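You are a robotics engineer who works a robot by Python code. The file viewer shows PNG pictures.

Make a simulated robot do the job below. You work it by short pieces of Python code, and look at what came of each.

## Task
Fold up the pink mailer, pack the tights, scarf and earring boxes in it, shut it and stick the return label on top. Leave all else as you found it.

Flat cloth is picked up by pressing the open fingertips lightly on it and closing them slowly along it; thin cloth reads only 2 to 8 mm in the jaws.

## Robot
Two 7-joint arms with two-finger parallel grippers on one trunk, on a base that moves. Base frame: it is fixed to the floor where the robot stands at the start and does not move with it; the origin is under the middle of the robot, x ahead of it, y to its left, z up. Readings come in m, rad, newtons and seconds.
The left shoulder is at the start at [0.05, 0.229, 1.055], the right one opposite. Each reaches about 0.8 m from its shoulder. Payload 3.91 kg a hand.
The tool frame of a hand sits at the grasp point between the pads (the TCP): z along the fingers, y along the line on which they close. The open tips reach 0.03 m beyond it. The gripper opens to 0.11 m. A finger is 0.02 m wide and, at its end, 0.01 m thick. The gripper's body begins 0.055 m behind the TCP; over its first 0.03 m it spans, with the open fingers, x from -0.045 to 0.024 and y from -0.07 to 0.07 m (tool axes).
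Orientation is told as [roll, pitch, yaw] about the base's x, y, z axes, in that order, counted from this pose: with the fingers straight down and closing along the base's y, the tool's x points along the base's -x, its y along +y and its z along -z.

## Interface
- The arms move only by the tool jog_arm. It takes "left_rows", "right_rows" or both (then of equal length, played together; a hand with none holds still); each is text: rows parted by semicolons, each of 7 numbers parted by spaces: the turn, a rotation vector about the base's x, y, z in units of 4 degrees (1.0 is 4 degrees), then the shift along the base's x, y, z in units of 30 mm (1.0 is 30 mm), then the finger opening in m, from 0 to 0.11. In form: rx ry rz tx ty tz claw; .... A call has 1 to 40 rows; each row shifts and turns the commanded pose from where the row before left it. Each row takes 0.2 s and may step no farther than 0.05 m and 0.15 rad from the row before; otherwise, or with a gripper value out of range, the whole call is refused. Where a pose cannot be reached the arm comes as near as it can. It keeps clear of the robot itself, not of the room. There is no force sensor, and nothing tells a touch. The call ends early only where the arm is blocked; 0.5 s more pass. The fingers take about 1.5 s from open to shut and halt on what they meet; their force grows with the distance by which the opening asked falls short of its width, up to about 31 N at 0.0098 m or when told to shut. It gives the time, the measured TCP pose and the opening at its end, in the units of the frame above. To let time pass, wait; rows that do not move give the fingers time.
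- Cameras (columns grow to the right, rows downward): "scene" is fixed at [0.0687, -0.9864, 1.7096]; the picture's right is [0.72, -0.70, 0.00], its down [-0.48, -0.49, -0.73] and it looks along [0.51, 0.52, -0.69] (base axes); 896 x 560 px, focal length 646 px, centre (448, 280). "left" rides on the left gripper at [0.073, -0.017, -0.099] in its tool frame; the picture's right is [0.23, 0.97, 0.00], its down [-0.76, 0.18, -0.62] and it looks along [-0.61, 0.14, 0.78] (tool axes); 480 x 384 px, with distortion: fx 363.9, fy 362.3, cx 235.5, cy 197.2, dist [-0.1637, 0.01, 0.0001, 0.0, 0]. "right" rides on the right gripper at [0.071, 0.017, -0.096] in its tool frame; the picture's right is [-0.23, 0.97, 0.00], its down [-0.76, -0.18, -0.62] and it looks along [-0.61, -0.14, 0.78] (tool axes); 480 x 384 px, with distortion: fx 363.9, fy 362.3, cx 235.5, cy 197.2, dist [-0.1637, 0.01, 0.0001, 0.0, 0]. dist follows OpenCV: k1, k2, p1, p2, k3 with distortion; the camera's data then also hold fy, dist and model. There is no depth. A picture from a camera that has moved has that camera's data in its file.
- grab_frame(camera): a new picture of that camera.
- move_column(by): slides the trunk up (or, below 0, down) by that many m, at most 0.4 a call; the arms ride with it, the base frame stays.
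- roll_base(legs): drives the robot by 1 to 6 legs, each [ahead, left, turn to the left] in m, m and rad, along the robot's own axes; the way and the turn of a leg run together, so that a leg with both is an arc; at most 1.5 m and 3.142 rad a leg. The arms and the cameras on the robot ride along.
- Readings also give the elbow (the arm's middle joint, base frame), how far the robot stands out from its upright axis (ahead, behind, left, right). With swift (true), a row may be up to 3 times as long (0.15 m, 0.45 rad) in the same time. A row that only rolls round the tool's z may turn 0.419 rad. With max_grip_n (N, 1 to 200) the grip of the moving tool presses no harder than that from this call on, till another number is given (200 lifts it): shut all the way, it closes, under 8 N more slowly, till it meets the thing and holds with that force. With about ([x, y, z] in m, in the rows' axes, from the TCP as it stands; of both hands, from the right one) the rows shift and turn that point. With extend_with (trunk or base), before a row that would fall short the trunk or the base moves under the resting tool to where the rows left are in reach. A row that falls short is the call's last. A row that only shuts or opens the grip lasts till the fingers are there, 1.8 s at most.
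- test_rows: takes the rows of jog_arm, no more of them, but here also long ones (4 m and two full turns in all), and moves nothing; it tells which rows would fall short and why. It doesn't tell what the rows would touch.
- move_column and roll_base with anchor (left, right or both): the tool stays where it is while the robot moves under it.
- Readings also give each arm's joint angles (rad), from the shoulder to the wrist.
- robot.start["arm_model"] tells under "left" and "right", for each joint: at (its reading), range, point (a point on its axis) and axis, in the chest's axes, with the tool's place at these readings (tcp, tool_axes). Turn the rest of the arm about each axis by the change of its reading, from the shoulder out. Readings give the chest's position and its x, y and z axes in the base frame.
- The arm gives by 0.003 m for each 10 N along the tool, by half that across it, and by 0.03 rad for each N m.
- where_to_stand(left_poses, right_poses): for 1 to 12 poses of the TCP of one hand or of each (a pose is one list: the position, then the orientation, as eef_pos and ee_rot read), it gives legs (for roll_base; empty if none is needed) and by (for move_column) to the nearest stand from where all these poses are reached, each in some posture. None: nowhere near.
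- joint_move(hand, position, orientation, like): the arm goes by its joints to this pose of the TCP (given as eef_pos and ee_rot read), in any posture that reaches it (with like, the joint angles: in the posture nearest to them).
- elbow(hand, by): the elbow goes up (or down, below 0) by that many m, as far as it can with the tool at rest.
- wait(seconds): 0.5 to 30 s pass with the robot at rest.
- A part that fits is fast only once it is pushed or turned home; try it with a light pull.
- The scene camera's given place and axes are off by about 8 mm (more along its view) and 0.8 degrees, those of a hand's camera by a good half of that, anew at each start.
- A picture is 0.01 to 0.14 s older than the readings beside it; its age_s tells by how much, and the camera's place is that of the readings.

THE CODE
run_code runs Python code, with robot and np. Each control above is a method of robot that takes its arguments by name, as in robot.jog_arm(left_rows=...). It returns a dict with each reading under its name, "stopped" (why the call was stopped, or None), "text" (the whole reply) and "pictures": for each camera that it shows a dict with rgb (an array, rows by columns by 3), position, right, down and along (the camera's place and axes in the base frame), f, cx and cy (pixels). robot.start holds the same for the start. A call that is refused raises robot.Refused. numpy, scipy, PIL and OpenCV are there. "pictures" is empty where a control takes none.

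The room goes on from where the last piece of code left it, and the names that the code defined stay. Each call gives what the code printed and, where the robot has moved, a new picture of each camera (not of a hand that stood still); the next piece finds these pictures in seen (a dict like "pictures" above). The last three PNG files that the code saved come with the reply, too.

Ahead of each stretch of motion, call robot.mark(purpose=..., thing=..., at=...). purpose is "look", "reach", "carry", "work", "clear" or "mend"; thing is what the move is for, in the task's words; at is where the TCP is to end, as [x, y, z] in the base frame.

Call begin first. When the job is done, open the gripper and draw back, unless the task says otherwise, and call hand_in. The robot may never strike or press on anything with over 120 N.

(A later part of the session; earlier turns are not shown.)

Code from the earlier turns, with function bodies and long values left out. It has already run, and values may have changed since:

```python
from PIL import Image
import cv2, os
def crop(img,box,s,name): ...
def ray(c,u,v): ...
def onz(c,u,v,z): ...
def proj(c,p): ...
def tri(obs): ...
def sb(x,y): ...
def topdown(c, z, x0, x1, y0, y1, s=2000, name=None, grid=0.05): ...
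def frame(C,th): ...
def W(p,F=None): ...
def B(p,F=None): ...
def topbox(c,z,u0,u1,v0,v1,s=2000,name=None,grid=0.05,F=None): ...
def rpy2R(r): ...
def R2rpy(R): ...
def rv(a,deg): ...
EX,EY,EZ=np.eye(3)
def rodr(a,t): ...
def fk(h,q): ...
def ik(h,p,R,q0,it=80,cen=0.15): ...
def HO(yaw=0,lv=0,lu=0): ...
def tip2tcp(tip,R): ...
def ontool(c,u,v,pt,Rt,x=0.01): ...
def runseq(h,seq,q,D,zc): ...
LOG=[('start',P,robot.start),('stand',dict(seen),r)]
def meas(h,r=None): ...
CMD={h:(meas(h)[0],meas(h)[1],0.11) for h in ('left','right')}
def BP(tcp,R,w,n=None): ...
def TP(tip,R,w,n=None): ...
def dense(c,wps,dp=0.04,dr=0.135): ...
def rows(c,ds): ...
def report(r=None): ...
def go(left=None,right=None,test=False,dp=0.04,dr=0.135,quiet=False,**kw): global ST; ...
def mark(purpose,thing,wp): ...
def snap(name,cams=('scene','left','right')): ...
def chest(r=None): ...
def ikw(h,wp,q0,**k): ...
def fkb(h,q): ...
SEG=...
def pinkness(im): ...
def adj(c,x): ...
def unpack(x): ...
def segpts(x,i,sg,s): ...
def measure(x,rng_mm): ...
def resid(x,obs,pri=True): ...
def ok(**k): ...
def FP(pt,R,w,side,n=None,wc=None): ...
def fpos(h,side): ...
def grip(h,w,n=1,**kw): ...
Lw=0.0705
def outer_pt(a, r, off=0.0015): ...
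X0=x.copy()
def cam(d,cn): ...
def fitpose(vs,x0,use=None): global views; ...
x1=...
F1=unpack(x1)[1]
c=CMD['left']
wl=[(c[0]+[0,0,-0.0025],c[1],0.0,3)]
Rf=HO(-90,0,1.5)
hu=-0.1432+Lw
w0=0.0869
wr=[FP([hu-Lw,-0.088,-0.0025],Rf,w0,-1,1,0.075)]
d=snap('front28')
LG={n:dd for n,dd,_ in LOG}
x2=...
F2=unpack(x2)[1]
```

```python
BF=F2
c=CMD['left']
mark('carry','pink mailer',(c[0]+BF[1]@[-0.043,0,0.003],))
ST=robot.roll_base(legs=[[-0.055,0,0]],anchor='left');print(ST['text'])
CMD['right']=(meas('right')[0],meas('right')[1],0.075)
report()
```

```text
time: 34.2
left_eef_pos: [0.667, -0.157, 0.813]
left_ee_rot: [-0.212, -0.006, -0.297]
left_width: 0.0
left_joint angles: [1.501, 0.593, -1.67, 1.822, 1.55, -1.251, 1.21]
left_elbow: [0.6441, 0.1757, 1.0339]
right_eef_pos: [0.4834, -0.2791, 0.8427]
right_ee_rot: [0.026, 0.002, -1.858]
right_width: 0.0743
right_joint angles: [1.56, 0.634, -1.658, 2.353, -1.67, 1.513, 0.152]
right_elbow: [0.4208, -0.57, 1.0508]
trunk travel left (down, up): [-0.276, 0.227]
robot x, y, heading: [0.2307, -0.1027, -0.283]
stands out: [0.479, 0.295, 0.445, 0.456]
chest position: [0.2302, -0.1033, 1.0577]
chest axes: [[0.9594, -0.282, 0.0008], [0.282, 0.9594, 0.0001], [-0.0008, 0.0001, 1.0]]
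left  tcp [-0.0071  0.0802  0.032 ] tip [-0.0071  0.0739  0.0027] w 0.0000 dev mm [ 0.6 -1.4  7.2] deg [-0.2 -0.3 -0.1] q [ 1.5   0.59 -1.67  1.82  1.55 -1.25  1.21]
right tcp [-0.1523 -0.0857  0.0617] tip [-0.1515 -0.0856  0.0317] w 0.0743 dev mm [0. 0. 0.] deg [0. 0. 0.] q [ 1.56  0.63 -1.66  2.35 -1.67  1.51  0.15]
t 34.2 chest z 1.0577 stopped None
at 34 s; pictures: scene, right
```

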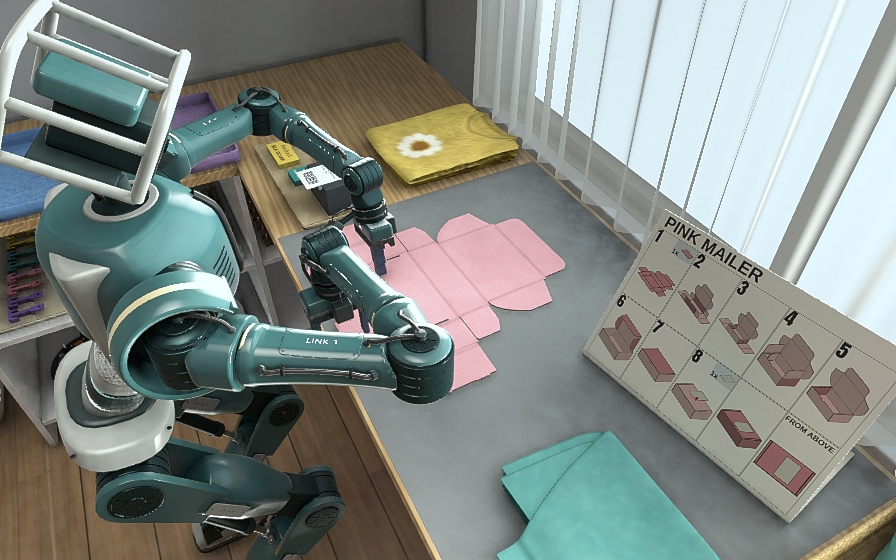

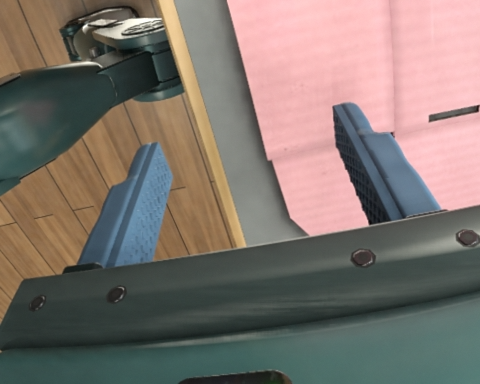

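```python
c=CMD['left']
go(left=[(c[0]+BF[1]@[-0.006,0,0.002],c[1],0.0,1)])
zt=B(meas('left')[0]+0.03*meas('left')[1][:,2])[2]
if zt<0.0036:
    Rs=HO(-90,0,15)
    go(left=[(c[0]+BF[1]@[-0.044,0,0.002],c[1],0.0,5)],right=[FP([-0.197,-0.088,0.012],Rs,0.10,-1,5)],max_grip_n=200)
    d=snap('dragged')
    x3=x2.copy();x3[18:20]+=(BF[1]@[-0.043,0,0])[:2]
    x3,obs=fitpose([('scene',d['scene']),('right',d['right'])],x3)
```

```text
left  tcp [-0.0121  0.0797  0.0334] tip [-0.0121  0.0734  0.0041] w 0.0000 dev mm [ 1.6 -1.9  6.6] deg [-0.2 -0.3 -0.1] q [ 1.5   0.6  -1.67  1.85  1.54 -1.25  1.23]
right tcp [-0.152  -0.0856  0.0618] tip [-0.1512 -0.0856  0.0318] w 0.0743 dev mm [0.3 0.1 0.1] deg [0. 0. 0.] q [ 1.56  0.63 -1.66  2.35 -1.67  1.51  0.15]
t 34.8 chest z 1.0574 stopped None
at 35 s; pictures: scene, left
```

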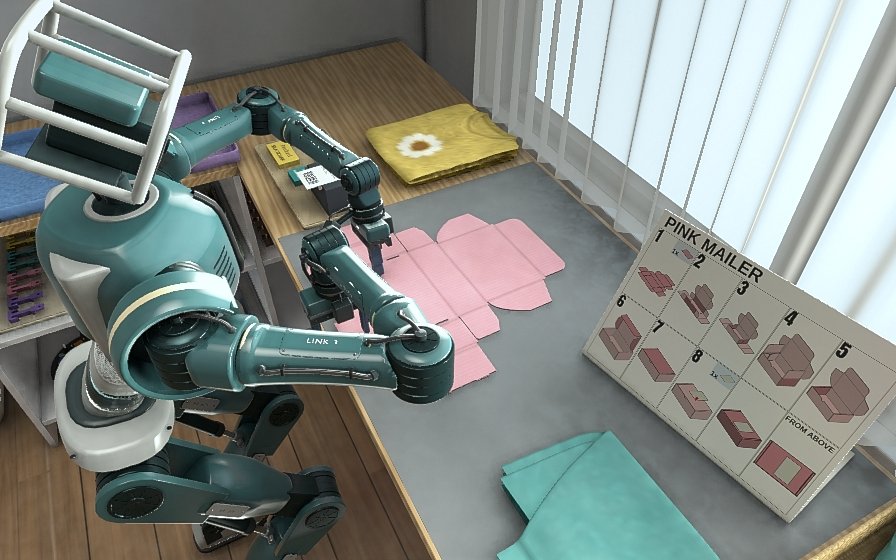

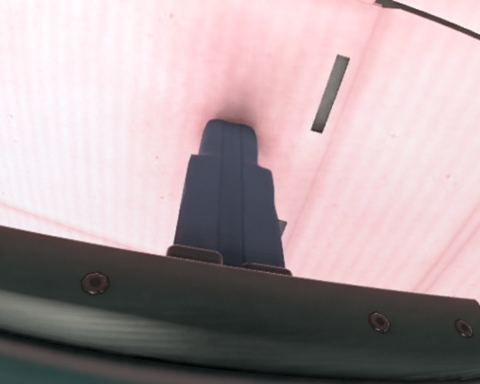

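```python
def sync(h,dz=0.0006):
    p,R,w=meas(h);CMD[h]=(p+[0,0,dz],R,CMD[h][2])
sync('left');c=CMD['left']
Rs=HO(-90,0,15)
wl=[(c[0]+BF[1]@[0,0,-0.006],c[1],0.0,2),(c[0]+BF[1]@[-0.044,0,-0.006],c[1],0.0,5)]
mark('carry','pink mailer',wl[-1])
go(left=wl,right=[FP([-0.198,-0.088,0.012],Rs,0.10,-1,7)],max_grip_n=200)
d=snap('dragged')
x3=x2.copy();x3[18:20]+=(BF[1]@[-0.043,0,0])[:2]
x3,obs=fitpose([('scene',d['scene']),('right',d['right'])],x3)
```

```text
left  tcp [-0.0545  0.0797  0.0321] tip [-0.0542  0.0733  0.0028] w 0.0000 dev mm [1.6 0.  4.1] deg [-0.1 -0.7 -0. ] q [ 1.49  0.64 -1.68  2.02  1.48 -1.25  1.37]
right tcp [-0.158  -0.0862  0.0531] tip [-0.1502 -0.0863  0.0242] w 0.1004 dev mm [-0.5  1.8 -0.8] deg [-0.2 -0.1 -0. ] q [ 1.56  0.6  -1.74  2.5  -1.97  1.56  0.33]
t 36.6 chest z 1.0576 stopped None
shift [-0.0289 -0.0024  0.    ] turn 4.216054514014917 rms 0.2826265503737816 121
at 37 s; pictures: scene, right, left
```

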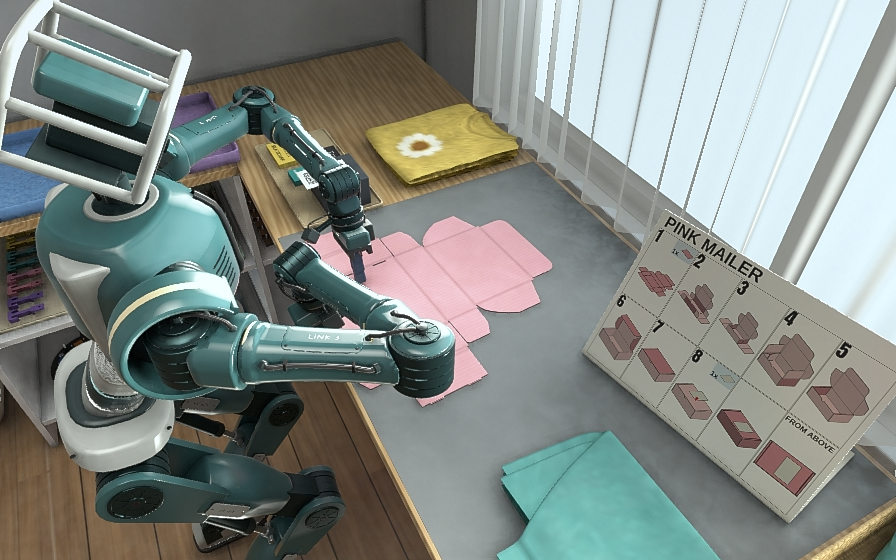

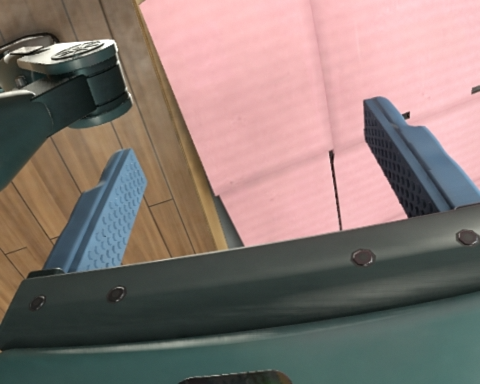

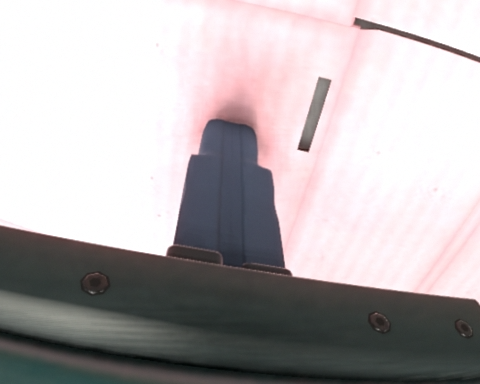

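```python
c=CMD['left']
wl=[(c[0]+BF[1]@[-0.024,0,0],c[1],0.0,3)]
mark('carry','pink mailer',wl[-1])
go(left=wl)
d=snap('dragged2')
x3[18:20]+=(BF[1]@[-0.017,0,0])[:2];x3[21]+=0.02
x3,obs=fitpose([('scene',d['scene']),('right',d['right'])],x3)
TF=unpack(X0)[1]      # table-aligned frame (first pose of the blank); table edge at u=-0.1675
BF=unpack(x3)[1];report();print(fpos('right',-1),fpos('right',1))
print('wall edge in table frame',B(W([[-0.1455,-0.09,0],[-0.1455,0.09,0]]),TF))
topbox(cam(d,'right'),0,-0.20,0.0,-0.2,0.02,4000,'a.png',0.01);
```

```text
left  tcp [-0.079   0.0799  0.0325] tip [-0.0787  0.0735  0.0032] w 0.0000 dev mm [1.1 0.2 4.5] deg [-0.1 -0.7 -0. ] q [ 1.49  0.66 -1.68  2.11  1.44 -1.25  1.44]
right tcp [-0.1579 -0.0861  0.0532] tip [-0.1501 -0.0862  0.0243] w 0.1004 dev mm [-0.4  1.9 -0.7] deg [-0.2 -0.1 -0. ] q [ 1.56  0.6  -1.74  2.5  -1.96  1.56  0.33]
t 37.6 chest z 1.0576 stopped None
shift [-0.0459 -0.0027  0.    ] turn 5.404858985055723 rms 0.11764087361015026 120
left  tcp [-0.0278  0.0845  0.0325] tip [-0.0279  0.0781  0.0032] w 0.0000 dev mm [1.1 0.1 4.5] deg [-0.1 -0.7 -0. ] q [ 1.49  0.66 -1.68  2.11  1.44 -1.25  1.44]
right tcp [-0.1171 -0.0762  0.0532] tip [-0.1093 -0.0767  0.0243] w 0.1004 dev mm [-0.3  2.  -0.7] deg [-0.2 -0.1 -0. ] q [ 1.56  0.6  -1.74  2.5  -1.96  1.56  0.33]
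t 37.6 chest z 1.0576 stopped None
[-0.1577 -0.0737  0.0112] [-0.0609 -0.0798  0.0373]
wall edge in table frame [[-0.177  -0.1075  0.    ]
 [-0.1939  0.0717  0.    ]]
at 38 s; pictures: scene, left, a.png
```

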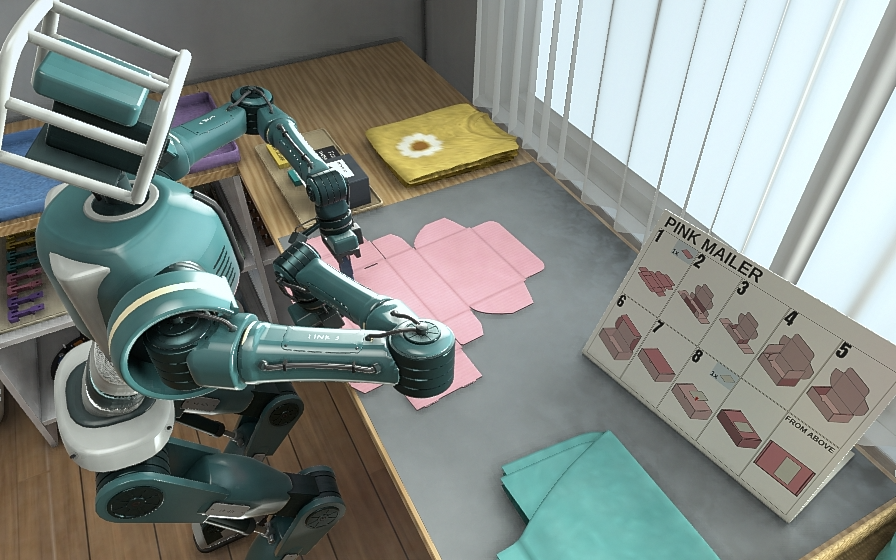

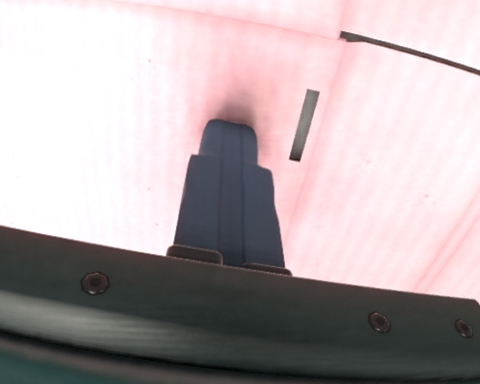

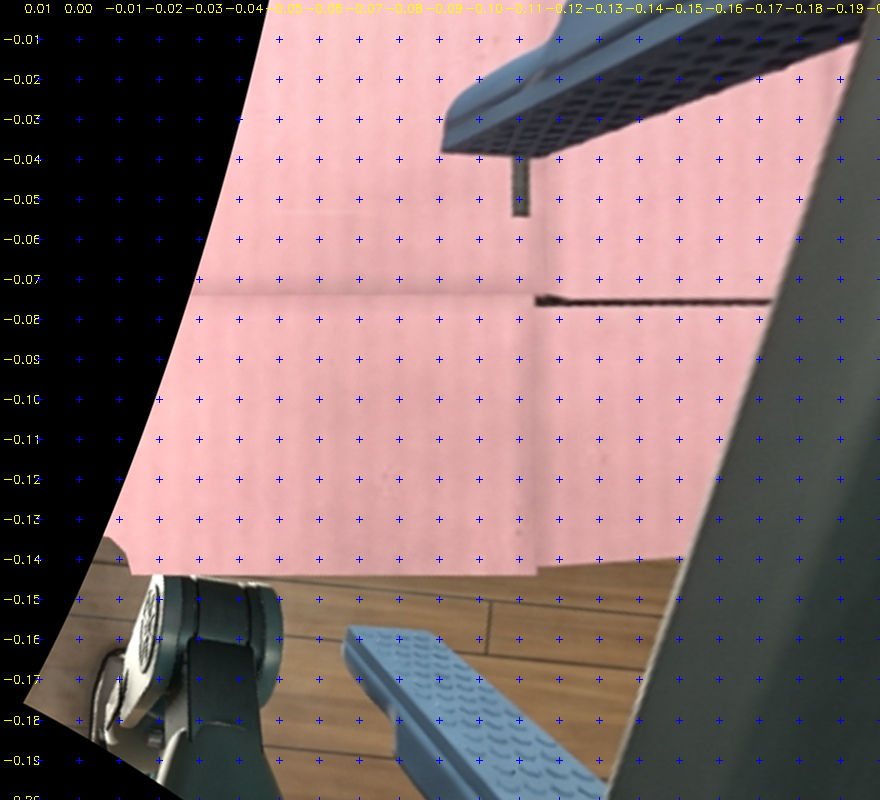

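```python
hu=-0.0745;vv=-0.08
wr=[FP([-0.151,vv,0.0],Rs,0.10,-1,1),FP([-0.148,vv,-0.0125],Rs,0.10,-1,1)]
def scoop(a,beta,s=0.012,push=0.001):
    t=np.radians(a);b=np.radians(beta);du,dz=outer_pt(a,Lw,0.001)
    return np.array([hu+du+s*np.sin(b)+push*np.cos(b),vv,dz-s*np.cos(b)+push*np.sin(b)]),HO(-90,0,beta)
for a,beta in ((1,15),(7,14),(15,13),(25,11),(37,9),(50,6),(63,4),(76,2)):
    p,R=scoop(a,beta);wr.append(FP(p,R,0.10,-1,1))
for a in (90,105):
    du,dz=outer_pt(a,0.057);wr.append(FP([hu+du,vv,dz],HO(-90),0.10,-1,1))
c=CMD['left'];wl=[(c[0]+[0,0,-0.0015],c[1],0.0,1)]
if ok(right=wr,left=wl):
    mark('work','pink mailer front wall',wr[-1])
    go(right=wr,left=wl);print(fpos('right',-1),fpos('right',1))
    d=snap('front105b')
```

```text
12 rows: every row is in reach
left  tcp [-0.0263  0.0847  0.0316] tip [-0.0265  0.0783  0.0023] w 0.0000 dev mm [2.6 0.3 5.1] deg [-0.2 -0.6  0.1] q [ 1.49  0.66 -1.7   2.1   1.44 -1.24  1.44]
right tcp [-0.0126 -0.0784  0.084 ] tip [-0.0126 -0.0783  0.054 ] w 0.1004 dev mm [-1.4  1.6 -1.4] deg [0.1 0.1 0.1] q [ 1.6   0.59 -1.61  1.98 -1.56  1.53 -0.26]
t 40.5 chest z 1.0597 stopped None
[-0.0628 -0.0785  0.0541] [ 0.0376 -0.0782  0.054 ]
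at 40 s; pictures: scene, right
```

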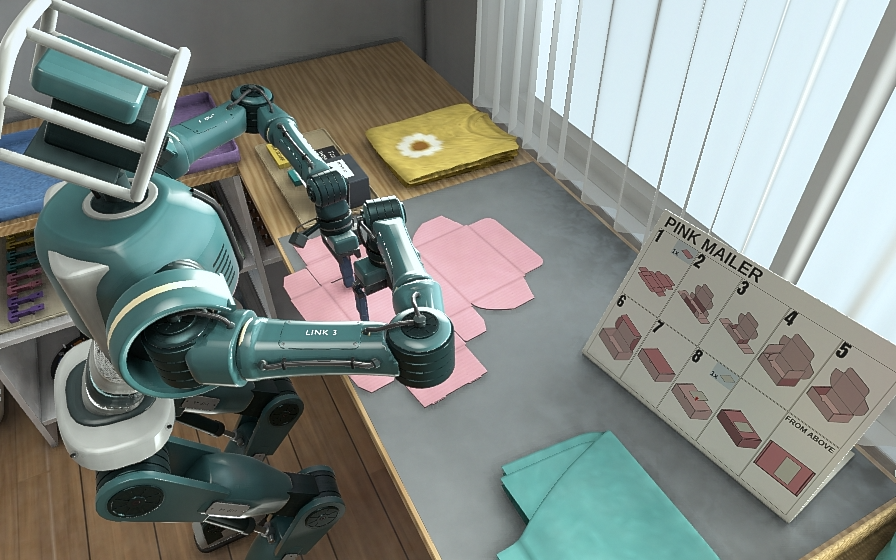

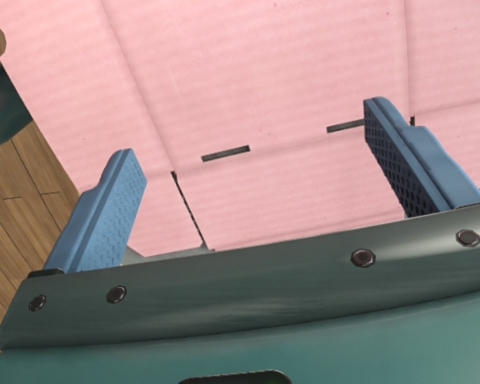

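```python
x4,obs=fitpose([('scene',d['scene'])],x3,use=[s[0] for s in SEG[4:]])
obs=measure(x4,10)
print([(SEG[o[1]][0],o[2],round(float(resid(x4,[o],False).mean()),2)) for o in obs])
F4=unpack(x4)[1]
topbox(cam(d,'right'),0,-0.20,0.1,-0.2,0.05,3500,'a.png',0.01,F=F4)
crop(d['scene']['rgb'],(260,195,560,415),4,'b.png')
crop(d['left']['rgb'],(0,0,480,300),2,'c.png')
```

```text
shift [0.0038 0.0001 0.    ] turn 7.685174703310211 rms 0.11120901133012903 104
[('front', 1, -0.26), ('earFa', 1, -0.08), ('earFb', -1, 0.09), ('earFend', 1, 0.09), ('earFend', -1, 0.21), ('innF', 1, -0.0), ('innF', -1, -0.12), ('innEnd', 1, -0.1), ('innEnd', -1, -0.03), ('innB', -1, -0.07), ('earBend', -1, 0.06), ('earBa', -1, -0.04), ('earBb', -1, -0.05), ('wingEnd', 1, -0.08), ('wingEnd', -1, -0.0), ('wingF', 1, -0.01), ('wingF', -1, 0.01), ('tuckS', 1, 0.04), ('tuckS', -1, -0.07), ('tuckE', 1, 0.06), ('tuckE', -1, 0.06)]
at 40 s; pictures: a.png, b.png, c.png
```

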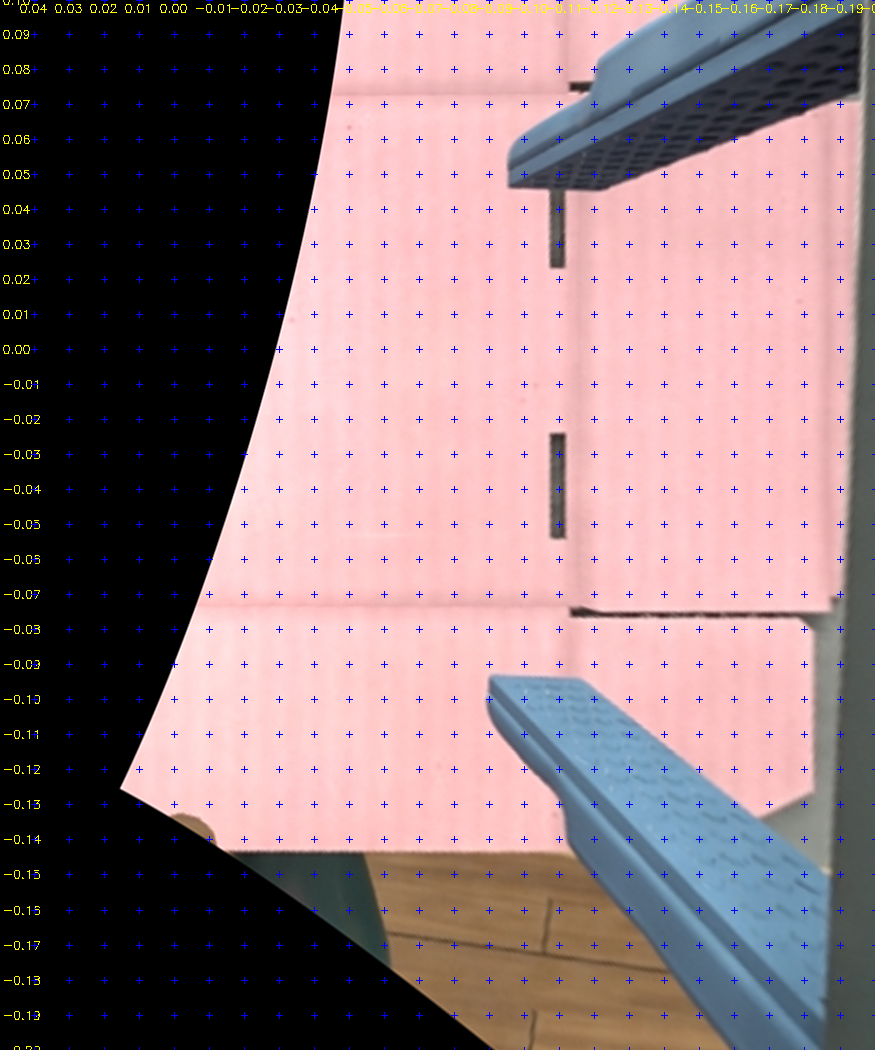

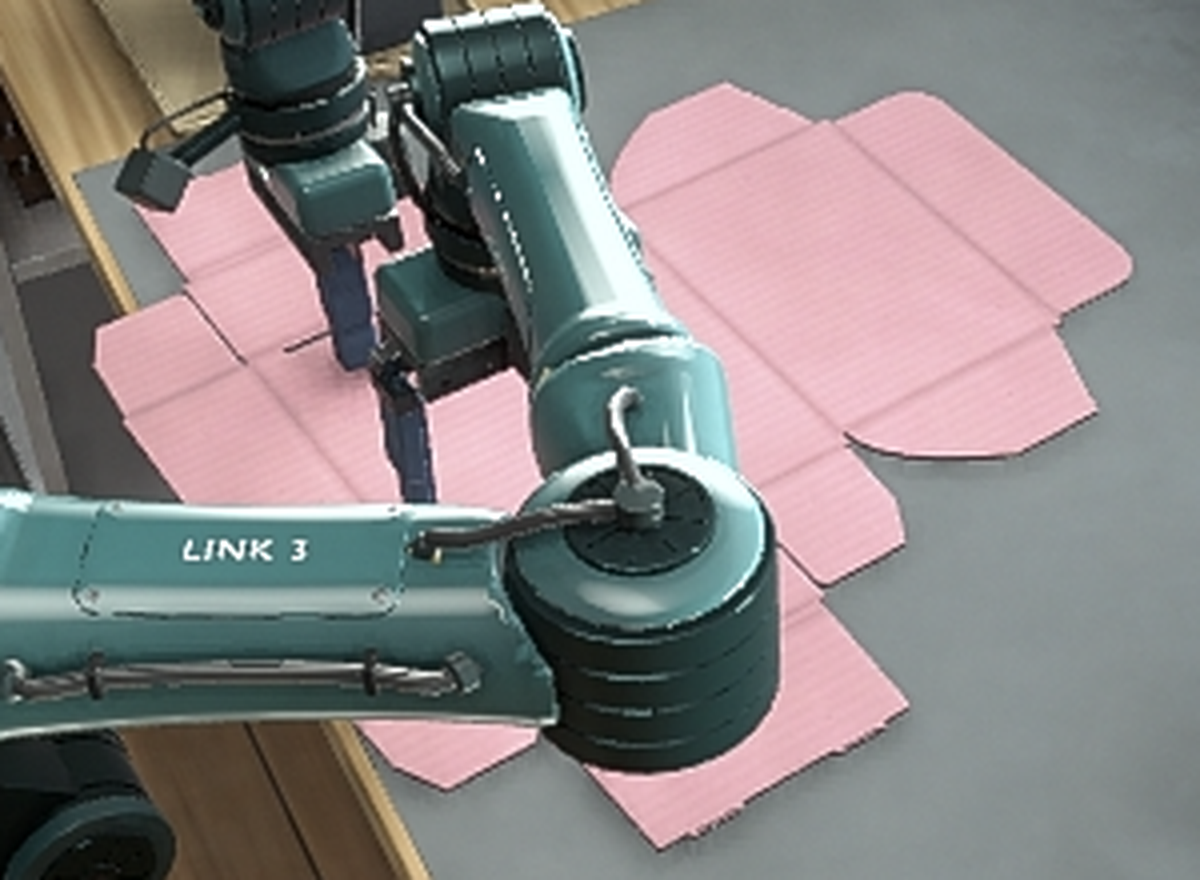

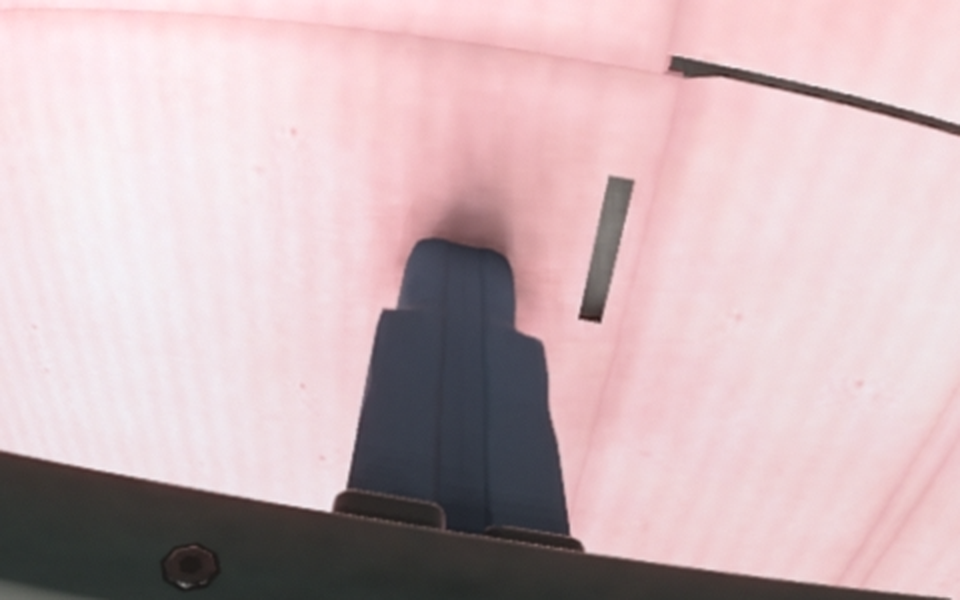

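```python
BF=F4
print('wall edge in table frame',B(W([[-0.1455,-0.09,0],[-0.1455,0.09,0]]),TF))
Rs=HO(-90,0,20)
wl=[TP([-0.035,0.09,0.03],HO(-10,10),0.11,2),TP([-0.08,0.10,0.045],HO(-60,4,10),0.11,7),FP([-0.153,0.088,0.004],Rs,0.11,-1,5)]
wr=[TP([0.0,-0.07,0.045],HO(-50),0.10,5),TP([0.005,-0.05,0.015],HO(0),0.10,7),TP([0.005,-0.048,-0.008],HO(0),0.10,3)]
if ok(right=wr,left=wl):
    mark('mend','pink mailer front wall',wl[-1])
    go(right=wr,left=wl);print(fpos('left',-1),fpos('left',1),fpos('right',-1),fpos('right',1))
    d=snap('swap')
    topbox(cam(d,'left'),0,-0.20,0.0,-0.05,0.17,4000,'a.png',0.01);
```

```text
wall edge in table frame [[-0.169  -0.1124  0.    ]
 [-0.193   0.066   0.    ]]
16 rows: every row is in reach
left  tcp [-0.1144  0.0872  0.0518] tip [-0.1041  0.0871  0.0237] w 0.1100 dev mm [-2.9 -0.8  0.8] deg [-0.1 -0.1 -0.2] q [ 1.7   0.32 -1.87  2.45  1.17 -1.53  0.72]
right tcp [ 0.0062 -0.0486  0.0309] tip [ 0.0063 -0.0486  0.0009] w 0.1000 dev mm [ 1.2 -0.6  8.9] deg [ 0.  -0.2  0.2] q [ 1.52  0.45 -1.69  1.83 -1.65  1.45 -1.89]
t 44.1 chest z 1.0572 stopped None
[-0.1558  0.0873  0.0048] [-0.0525  0.087   0.0425] [ 0.0065 -0.0986  0.0009] [0.0061 0.0014 0.0009]
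at 44 s; pictures: scene, right, left, a.png
```

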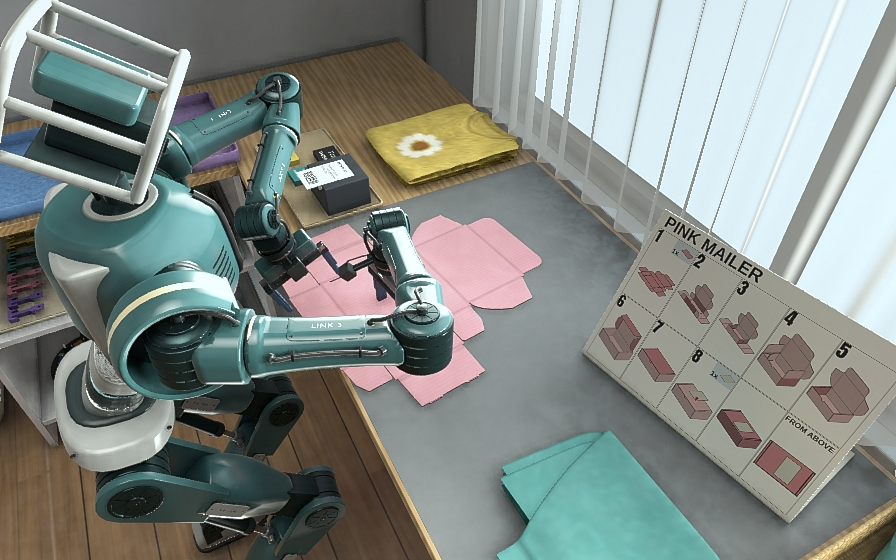

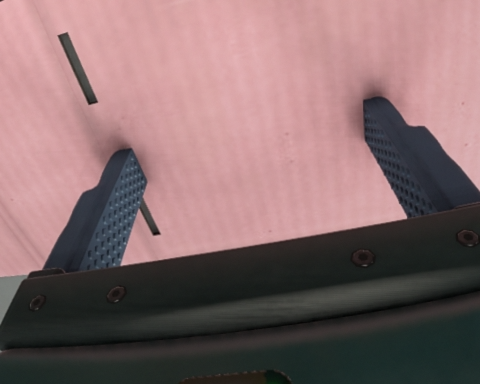

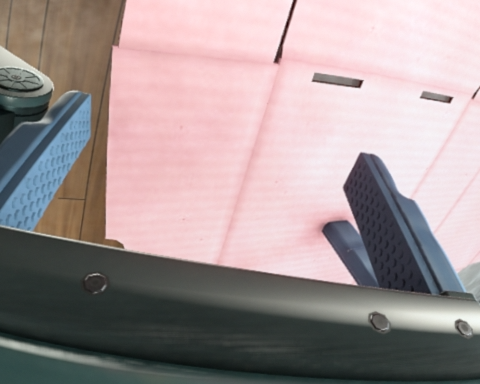

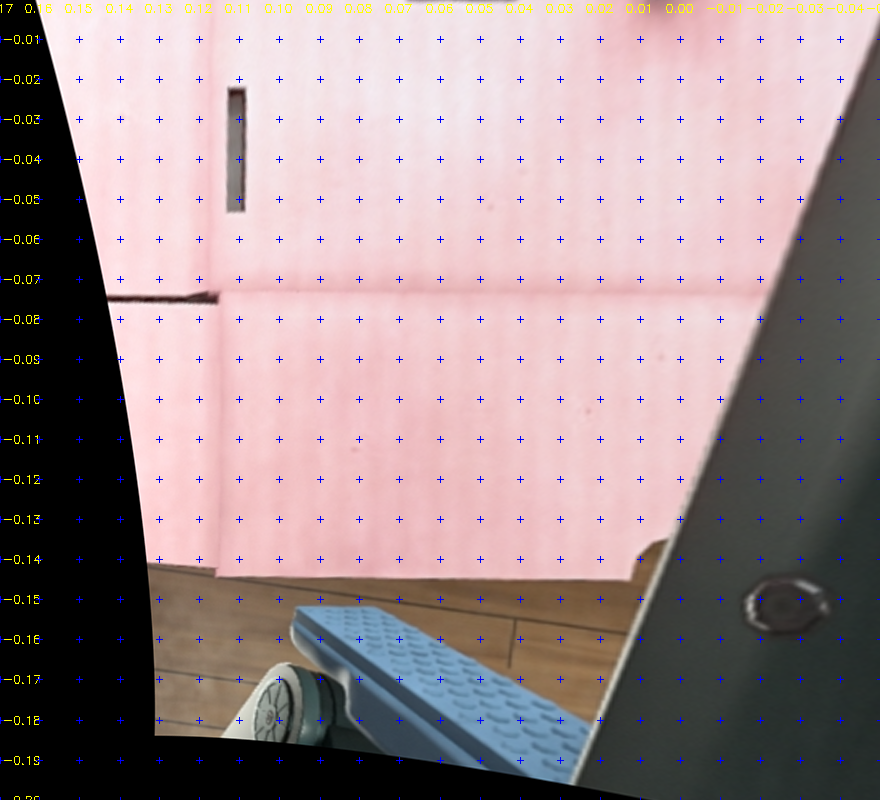

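```python
hu=-0.074;vv=0.088
wl=[FP([-0.145,vv,-0.012],Rs,0.11,-1,1),FP([-0.139,vv,-0.0245],Rs,0.11,-1,1)]
for a,beta in ((2,20),(6,20),(11,20),(17,20),(24,19),(31,18),(38,17),(45,16)):
    p,R=scoop(a,beta,0.025,0.002);wl.append(FP(p,R,0.11,-1,1))
if ok(left=wl):
    mark('work','pink mailer front wall',wl[-1])
    go(left=wl);print(fpos('left',-1),fpos('left',1))
    d=snap('front45')
```

```text
10 rows: every row is in reach
left  tcp [-0.075   0.0903  0.0683] tip [-0.0668  0.0902  0.0395] w 0.1101 dev mm [-3.9  2.3 -1.3] deg [-0.2  0.1 -0.2] q [ 1.76  0.45 -1.83  2.35  1.32 -1.44  0.47]
right tcp [ 0.0066 -0.0456  0.0318] tip [ 0.0068 -0.0456  0.0018] w 0.1003 dev mm [1.6 2.4 9.8] deg [-0.  -0.4 -0.4] q [ 1.52  0.45 -1.68  1.83 -1.65  1.45 -1.88]
t 46.5 chest z 1.0549 stopped None
[-0.1197  0.0903  0.0244] [-0.0139  0.0901  0.0546]
at 47 s; pictures: scene, left
```

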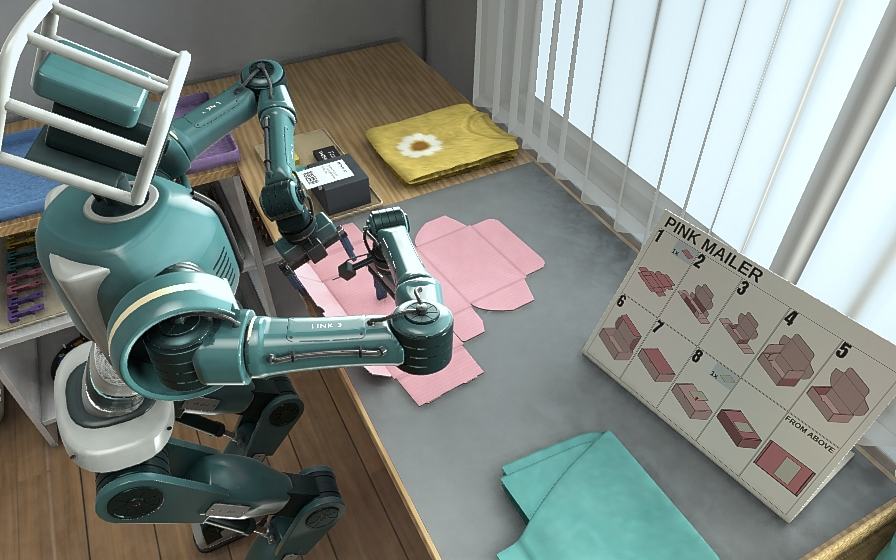

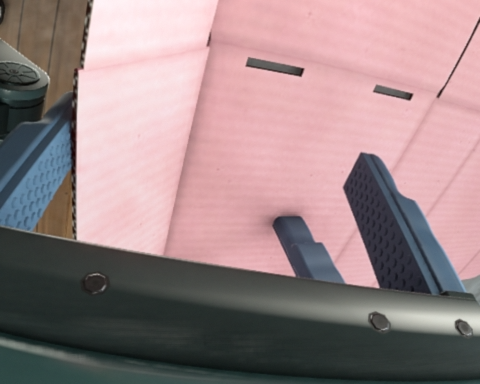

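```python
def hinge(p,axis,deg):
    R=rv(axis,deg) if deg else np.eye(3);p=np.asarray(p,float);T=np.eye(4);T[:3,:3]=R;T[:3,3]=p-R@p;return T
A0=dict(F=0,Bk=0,lid=0,tuck=0,eFL=0,eFR=0,eBL=0,eBR=0,sL=0,sR=0,r1L=0,r1R=0,r2L=0,r2R=0,wL=0,wR=0)
def model(**k):
    a=dict(A0);a.update(k);out={}
    def add(n,T,poly,sg=1): 
        p=np.array([[u,v*sg,0,1] for u,v in poly]);out[n]=(p@T.T)[:,:3]
    I=np.eye(4);add('floor',I,[(-.075,-.1155),(-.075,.1155),(.075,.1155),(.075,-.1155)])
    TF_=hinge([-.075,0,0],EY,a['F']);add('F',TF_,[(-.075,-.1125),(-.075,.1125),(-.1455,.1135),(-.1455,-.1135)])
    TB=hinge([.075,0,0],-EY,a['Bk']);add('Bk',TB,[(.075,-.1125),(.075,.1125),(.146,.1125),(.146,-.1125)])
    TL=TB@hinge([.146,0,0],-EY,a['lid']);add('lid',TL,[(.146,-.104),(.146,.104),(.291,.104),(.291,-.104)])
    TT=TL@hinge([.291,0,0],-EY,a['tuck']);add('tuck',TT,[(.291,-.1005),(.291,.1005),(.342,.1005),(.352,.096),(.356,.086),(.356,-.086),(.352,-.096),(.342,-.1005)])
    for s,sg in (('L',1),('R',-1)):
        add('eF'+s,TF_@hinge([0,.1125*sg,0],EX*sg,a['eF'+s]),[(-.0775,.1125),(-.078,.18),(-.081,.183),(-.128,.183),(-.1405,.159),(-.1433,.1125)],sg)
        add('eB'+s,TB@hinge([0,.1125*sg,0],EX*sg,a['eB'+s]),[(.0775,.1125),(.078,.18),(.081,.183),(.128,.183),(.1405,.159),(.1433,.1125)],sg)
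        T1=hinge([0,.1155*sg,0],EX*sg,a['s'+s]);add('s'+s,T1,[(-.0755,.1155),(-.0755,.1875),(.0755,.1875),(.0755,.1155)],sg)
        T2=T1@hinge([0,.1875*sg,0],EX*sg,a['r1'+s]);T3=T2@hinge([0,.1935*sg,0],EX*sg,a['r2'+s])
        add('i'+s,T3,[(-.0715,.1935),(-.068,.263),(.068,.263),(.0715,.1935)],sg)
        add('w'+s,TL@hinge([0,.104*sg,0],EX*sg,a['w'+s]),[(.147,.104),(.151,.118),(.163,.136),(.183,.152),(.209,.167),(.263,.167),(.284,.104)],sg)
        for j in (1,-1): add('slot%s%d'%(s,j),I,[(.025*j,.1075),(.025*j,.112),(.055*j,.112),(.055*j,.1075)],sg)
    return out
def overlay(d,cn,name,box=None,s=2.5,F=None,only=None,**k):
    c=cam(d,cn);im=c['rgb'];box=box or (0,0,im.shape[1],im.shape[0] if cn=='scene' else 300)
    im=np.array(Image.fromarray(im).crop(box).resize((int((box[2]-box[0])*s),int((box[3]-box[1])*s)),Image.BICUBIC))
    for n,p in model(**k).items():
        if only and not any(n.startswith(o) for o in only): continue
        p=np.vstack([p,p[:1]]);p=np.vstack([np.linspace(p[i],p[i+1],10) for i in range(len(p)-1)]);q=W(p,F)
        dd=q-c['position'];z=dd@c['along'];good=(z>0.02)&(np.linalg.norm(np.cross(dd,c['along']),axis=1)<1.15*z)
        uv=((proj(c,q)+0.5-box[:2])*s-0.5)
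        for i in range(len(uv)-1):
            if good[i] and good[i+1]: cv2.line(im,tuple((uv[i]*8).astype(int)),tuple((uv[i+1]*8).astype(int)),(0,200,0),1,cv2.LINE_AA,3)
    Image.fromarray(im).save(name)
SB=(260,130,580,420)
x5,obs=fitpose([('scene',d['scene'])],x4,use=[s[0] for s in SEG[4:]])
BF=unpack(x5)[1];report()
overlay(d,'left','a.png',F=None,only=None,**{'eFL':0}) if False else None
def ov(d,cn,name,ang,**kw):
    global A0
    old=A0;A0=dict(A0);A0.update(ang)
    try: overlay(d,cn,name,**kw)
    finally: A0=old
ov(d,'left','a.png',dict(F=38));ov(d,'scene','b.png',dict(F=38),box=SB,s=4)
```

```text
shift [0.0022 0.0047 0.    ] turn 5.7471386412190375 rms 0.2945380874681857 103
left  tcp [-0.0801  0.083   0.0683] tip [-0.0718  0.0832  0.0395] w 0.1101 dev mm [-4.   2.2 -1.3] deg [-0.2  0.1 -0.2] q [ 1.76  0.45 -1.83  2.35  1.32 -1.44  0.47]
right tcp [ 0.0061 -0.0501  0.0318] tip [ 0.0063 -0.0501  0.0018] w 0.1003 dev mm [1.5 2.4 9.8] deg [ 0.  -0.4 -0.4] q [ 1.52  0.45 -1.68  1.83 -1.65  1.45 -1.88]
t 46.5 chest z 1.0549 stopped None
at 47 s; pictures: a.png, b.png
```

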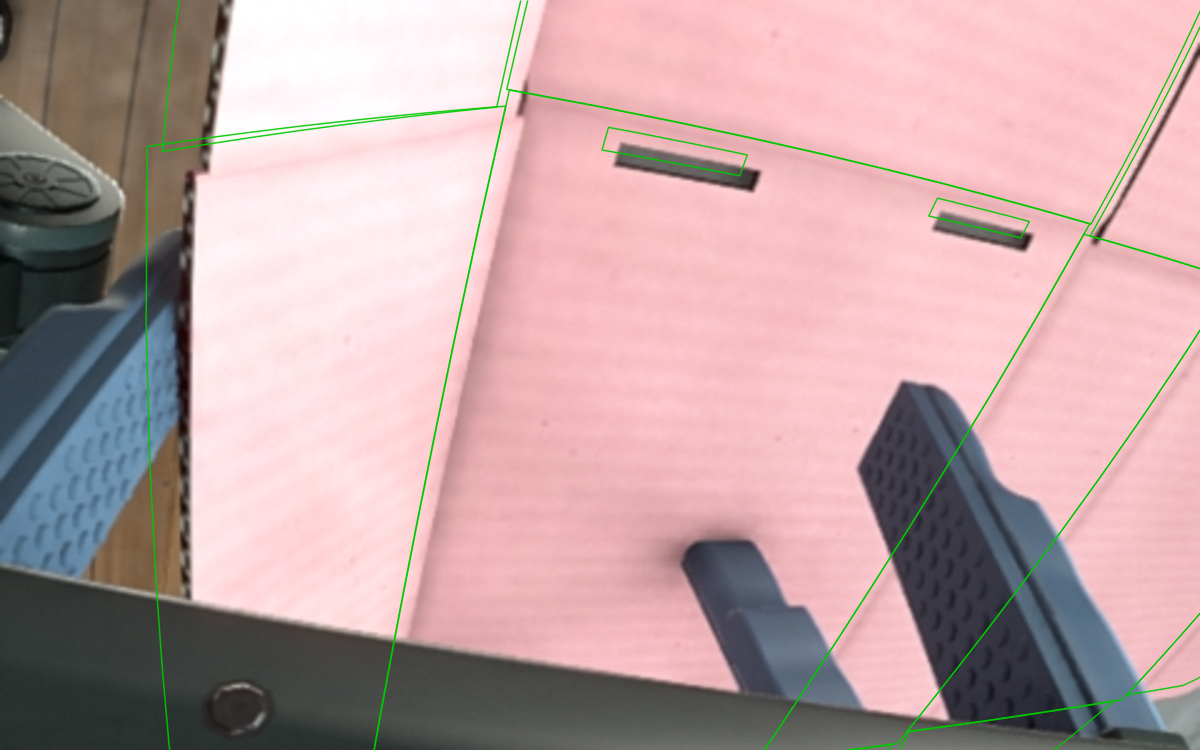

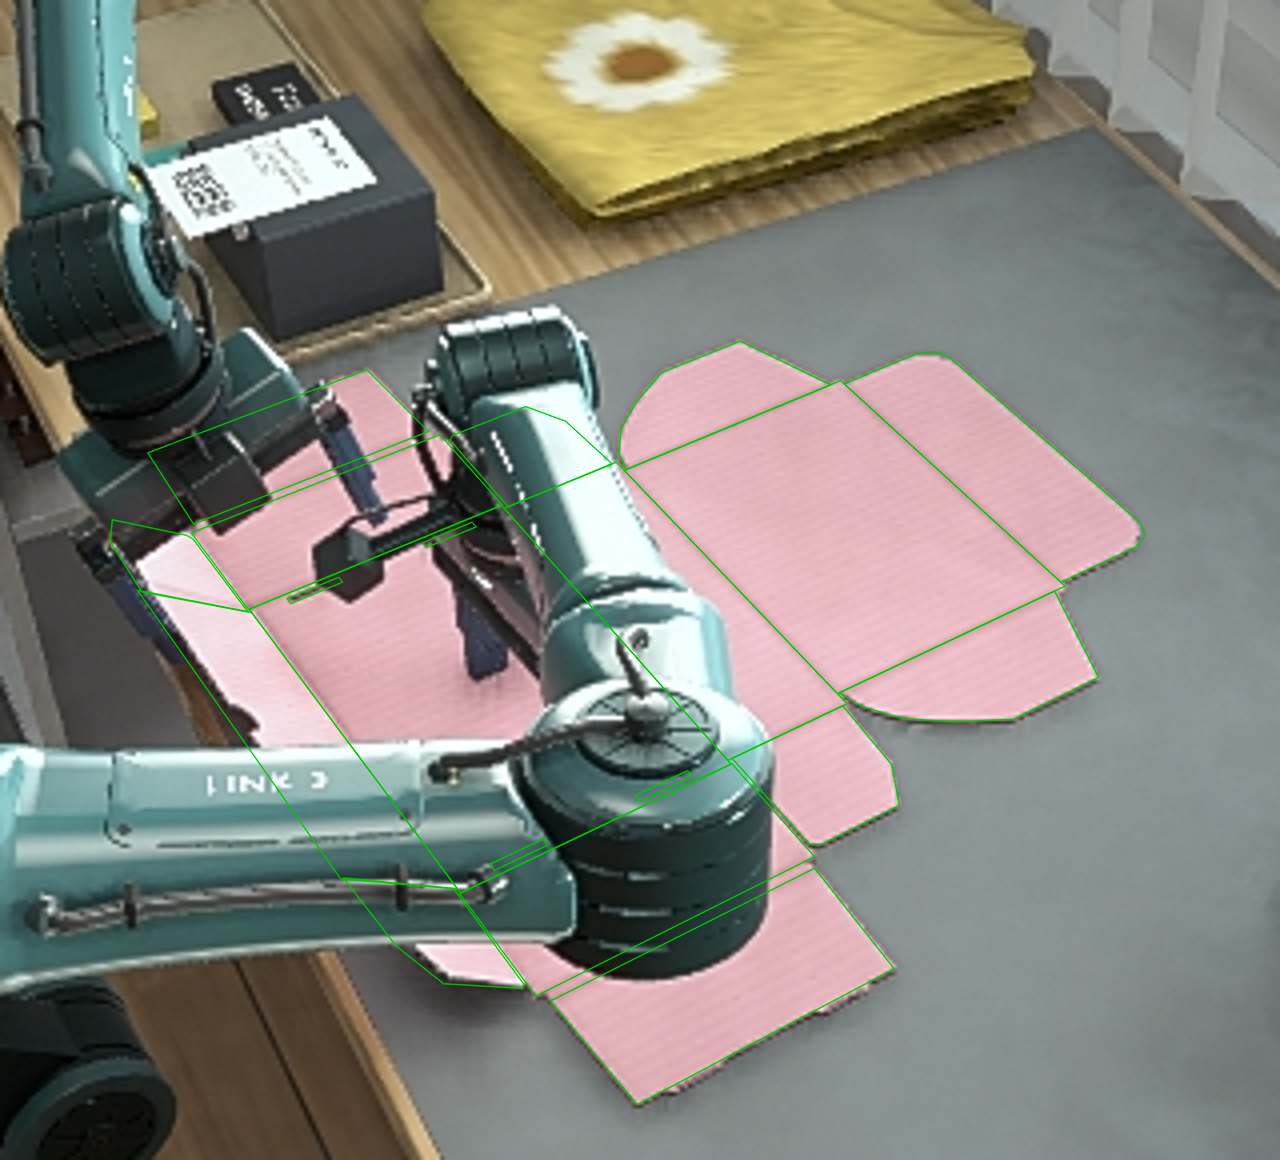

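```python
hu=-0.073;vv=0.083
wl=[]
for a,beta,w in ((55,13,0.10),(66,10,0.09),(77,6,0.08)):
    p,R=scoop(a,beta,0.023,0.001);wl.append(FP(p,R,w,-1,1))
for a,w in ((88,0.07),(99,0.06),(110,0.06)):
    du,dz=outer_pt(a,0.052);wl.append(FP([hu+du+0.002,vv,dz],HO(-90),w,-1,1))
if ok(left=wl):
    mark('work','pink mailer front wall',wl[-1])
    go(left=wl);print(fpos('left',-1),fpos('left',1))
    d1=snap('front110')
    go(left=[FP([hu-0.035,vv,0.05],HO(-90),0.07,-1,4)]);print(fpos('left',-1),fpos('left',1))
    d=snap('front110rel')
    x6,obs=fitpose([('scene',d['scene'])],x5,use=[s[0] for s in SEG[4:]])
    BF=unpack(x6)[1]
    ov(d1,'left','a.png',dict(F=110));ov(d,'left','b.png',dict(F=80));ov(d,'scene','c.png',dict(F=80),box=SB,s=4)
```

```text
6 rows: every row is in reach
left  tcp [-0.0274  0.0843  0.0778] tip [-0.0275  0.0844  0.0478] w 0.0612 dev mm [-2.8  1.3 -1.5] deg [ 0.3  0.3 -0.3] q [ 1.74  0.52 -1.77  2.03  1.66 -1.41  0.  ]
right tcp [ 0.006  -0.0499  0.0318] tip [ 0.0063 -0.0499  0.0018] w 0.1000 dev mm [1.4 2.6 9.8] deg [ 0.  -0.5 -0.4] q [ 1.52  0.45 -1.68  1.83 -1.65  1.45 -1.87]
t 48.2 chest z 1.0549 stopped None
[-0.0581  0.0846  0.048 ] [0.0031 0.0843 0.0477]
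left  tcp [-0.0739  0.0835  0.0799] tip [-0.0738  0.0835  0.0499] w 0.0702 dev mm [-0.9  0.5 -0.1] deg [-0.1 -0.3  0.1] q [ 1.74  0.52 -1.75  2.19  1.64 -1.41  0.17]
right tcp [ 0.006  -0.0499  0.0318] tip [ 0.0062 -0.0499  0.0018] w 0.1000 dev mm [1.4 2.6 9.8] deg [ 0.  -0.4 -0.4] q [ 1.52  0.45 -1.68  1.83 -1.65  1.45 -1.87]
t 50.0 chest z 1.0549 stopped None
[-0.1089  0.0834  0.0498] [-0.0387  0.0836  0.0501]
shift [0.0019 0.0004 0.    ] turn 4.84343632773685 rms 0.3003607415605795 104
at 50 s; pictures: scene, left, a.png, b.png, c.png
```

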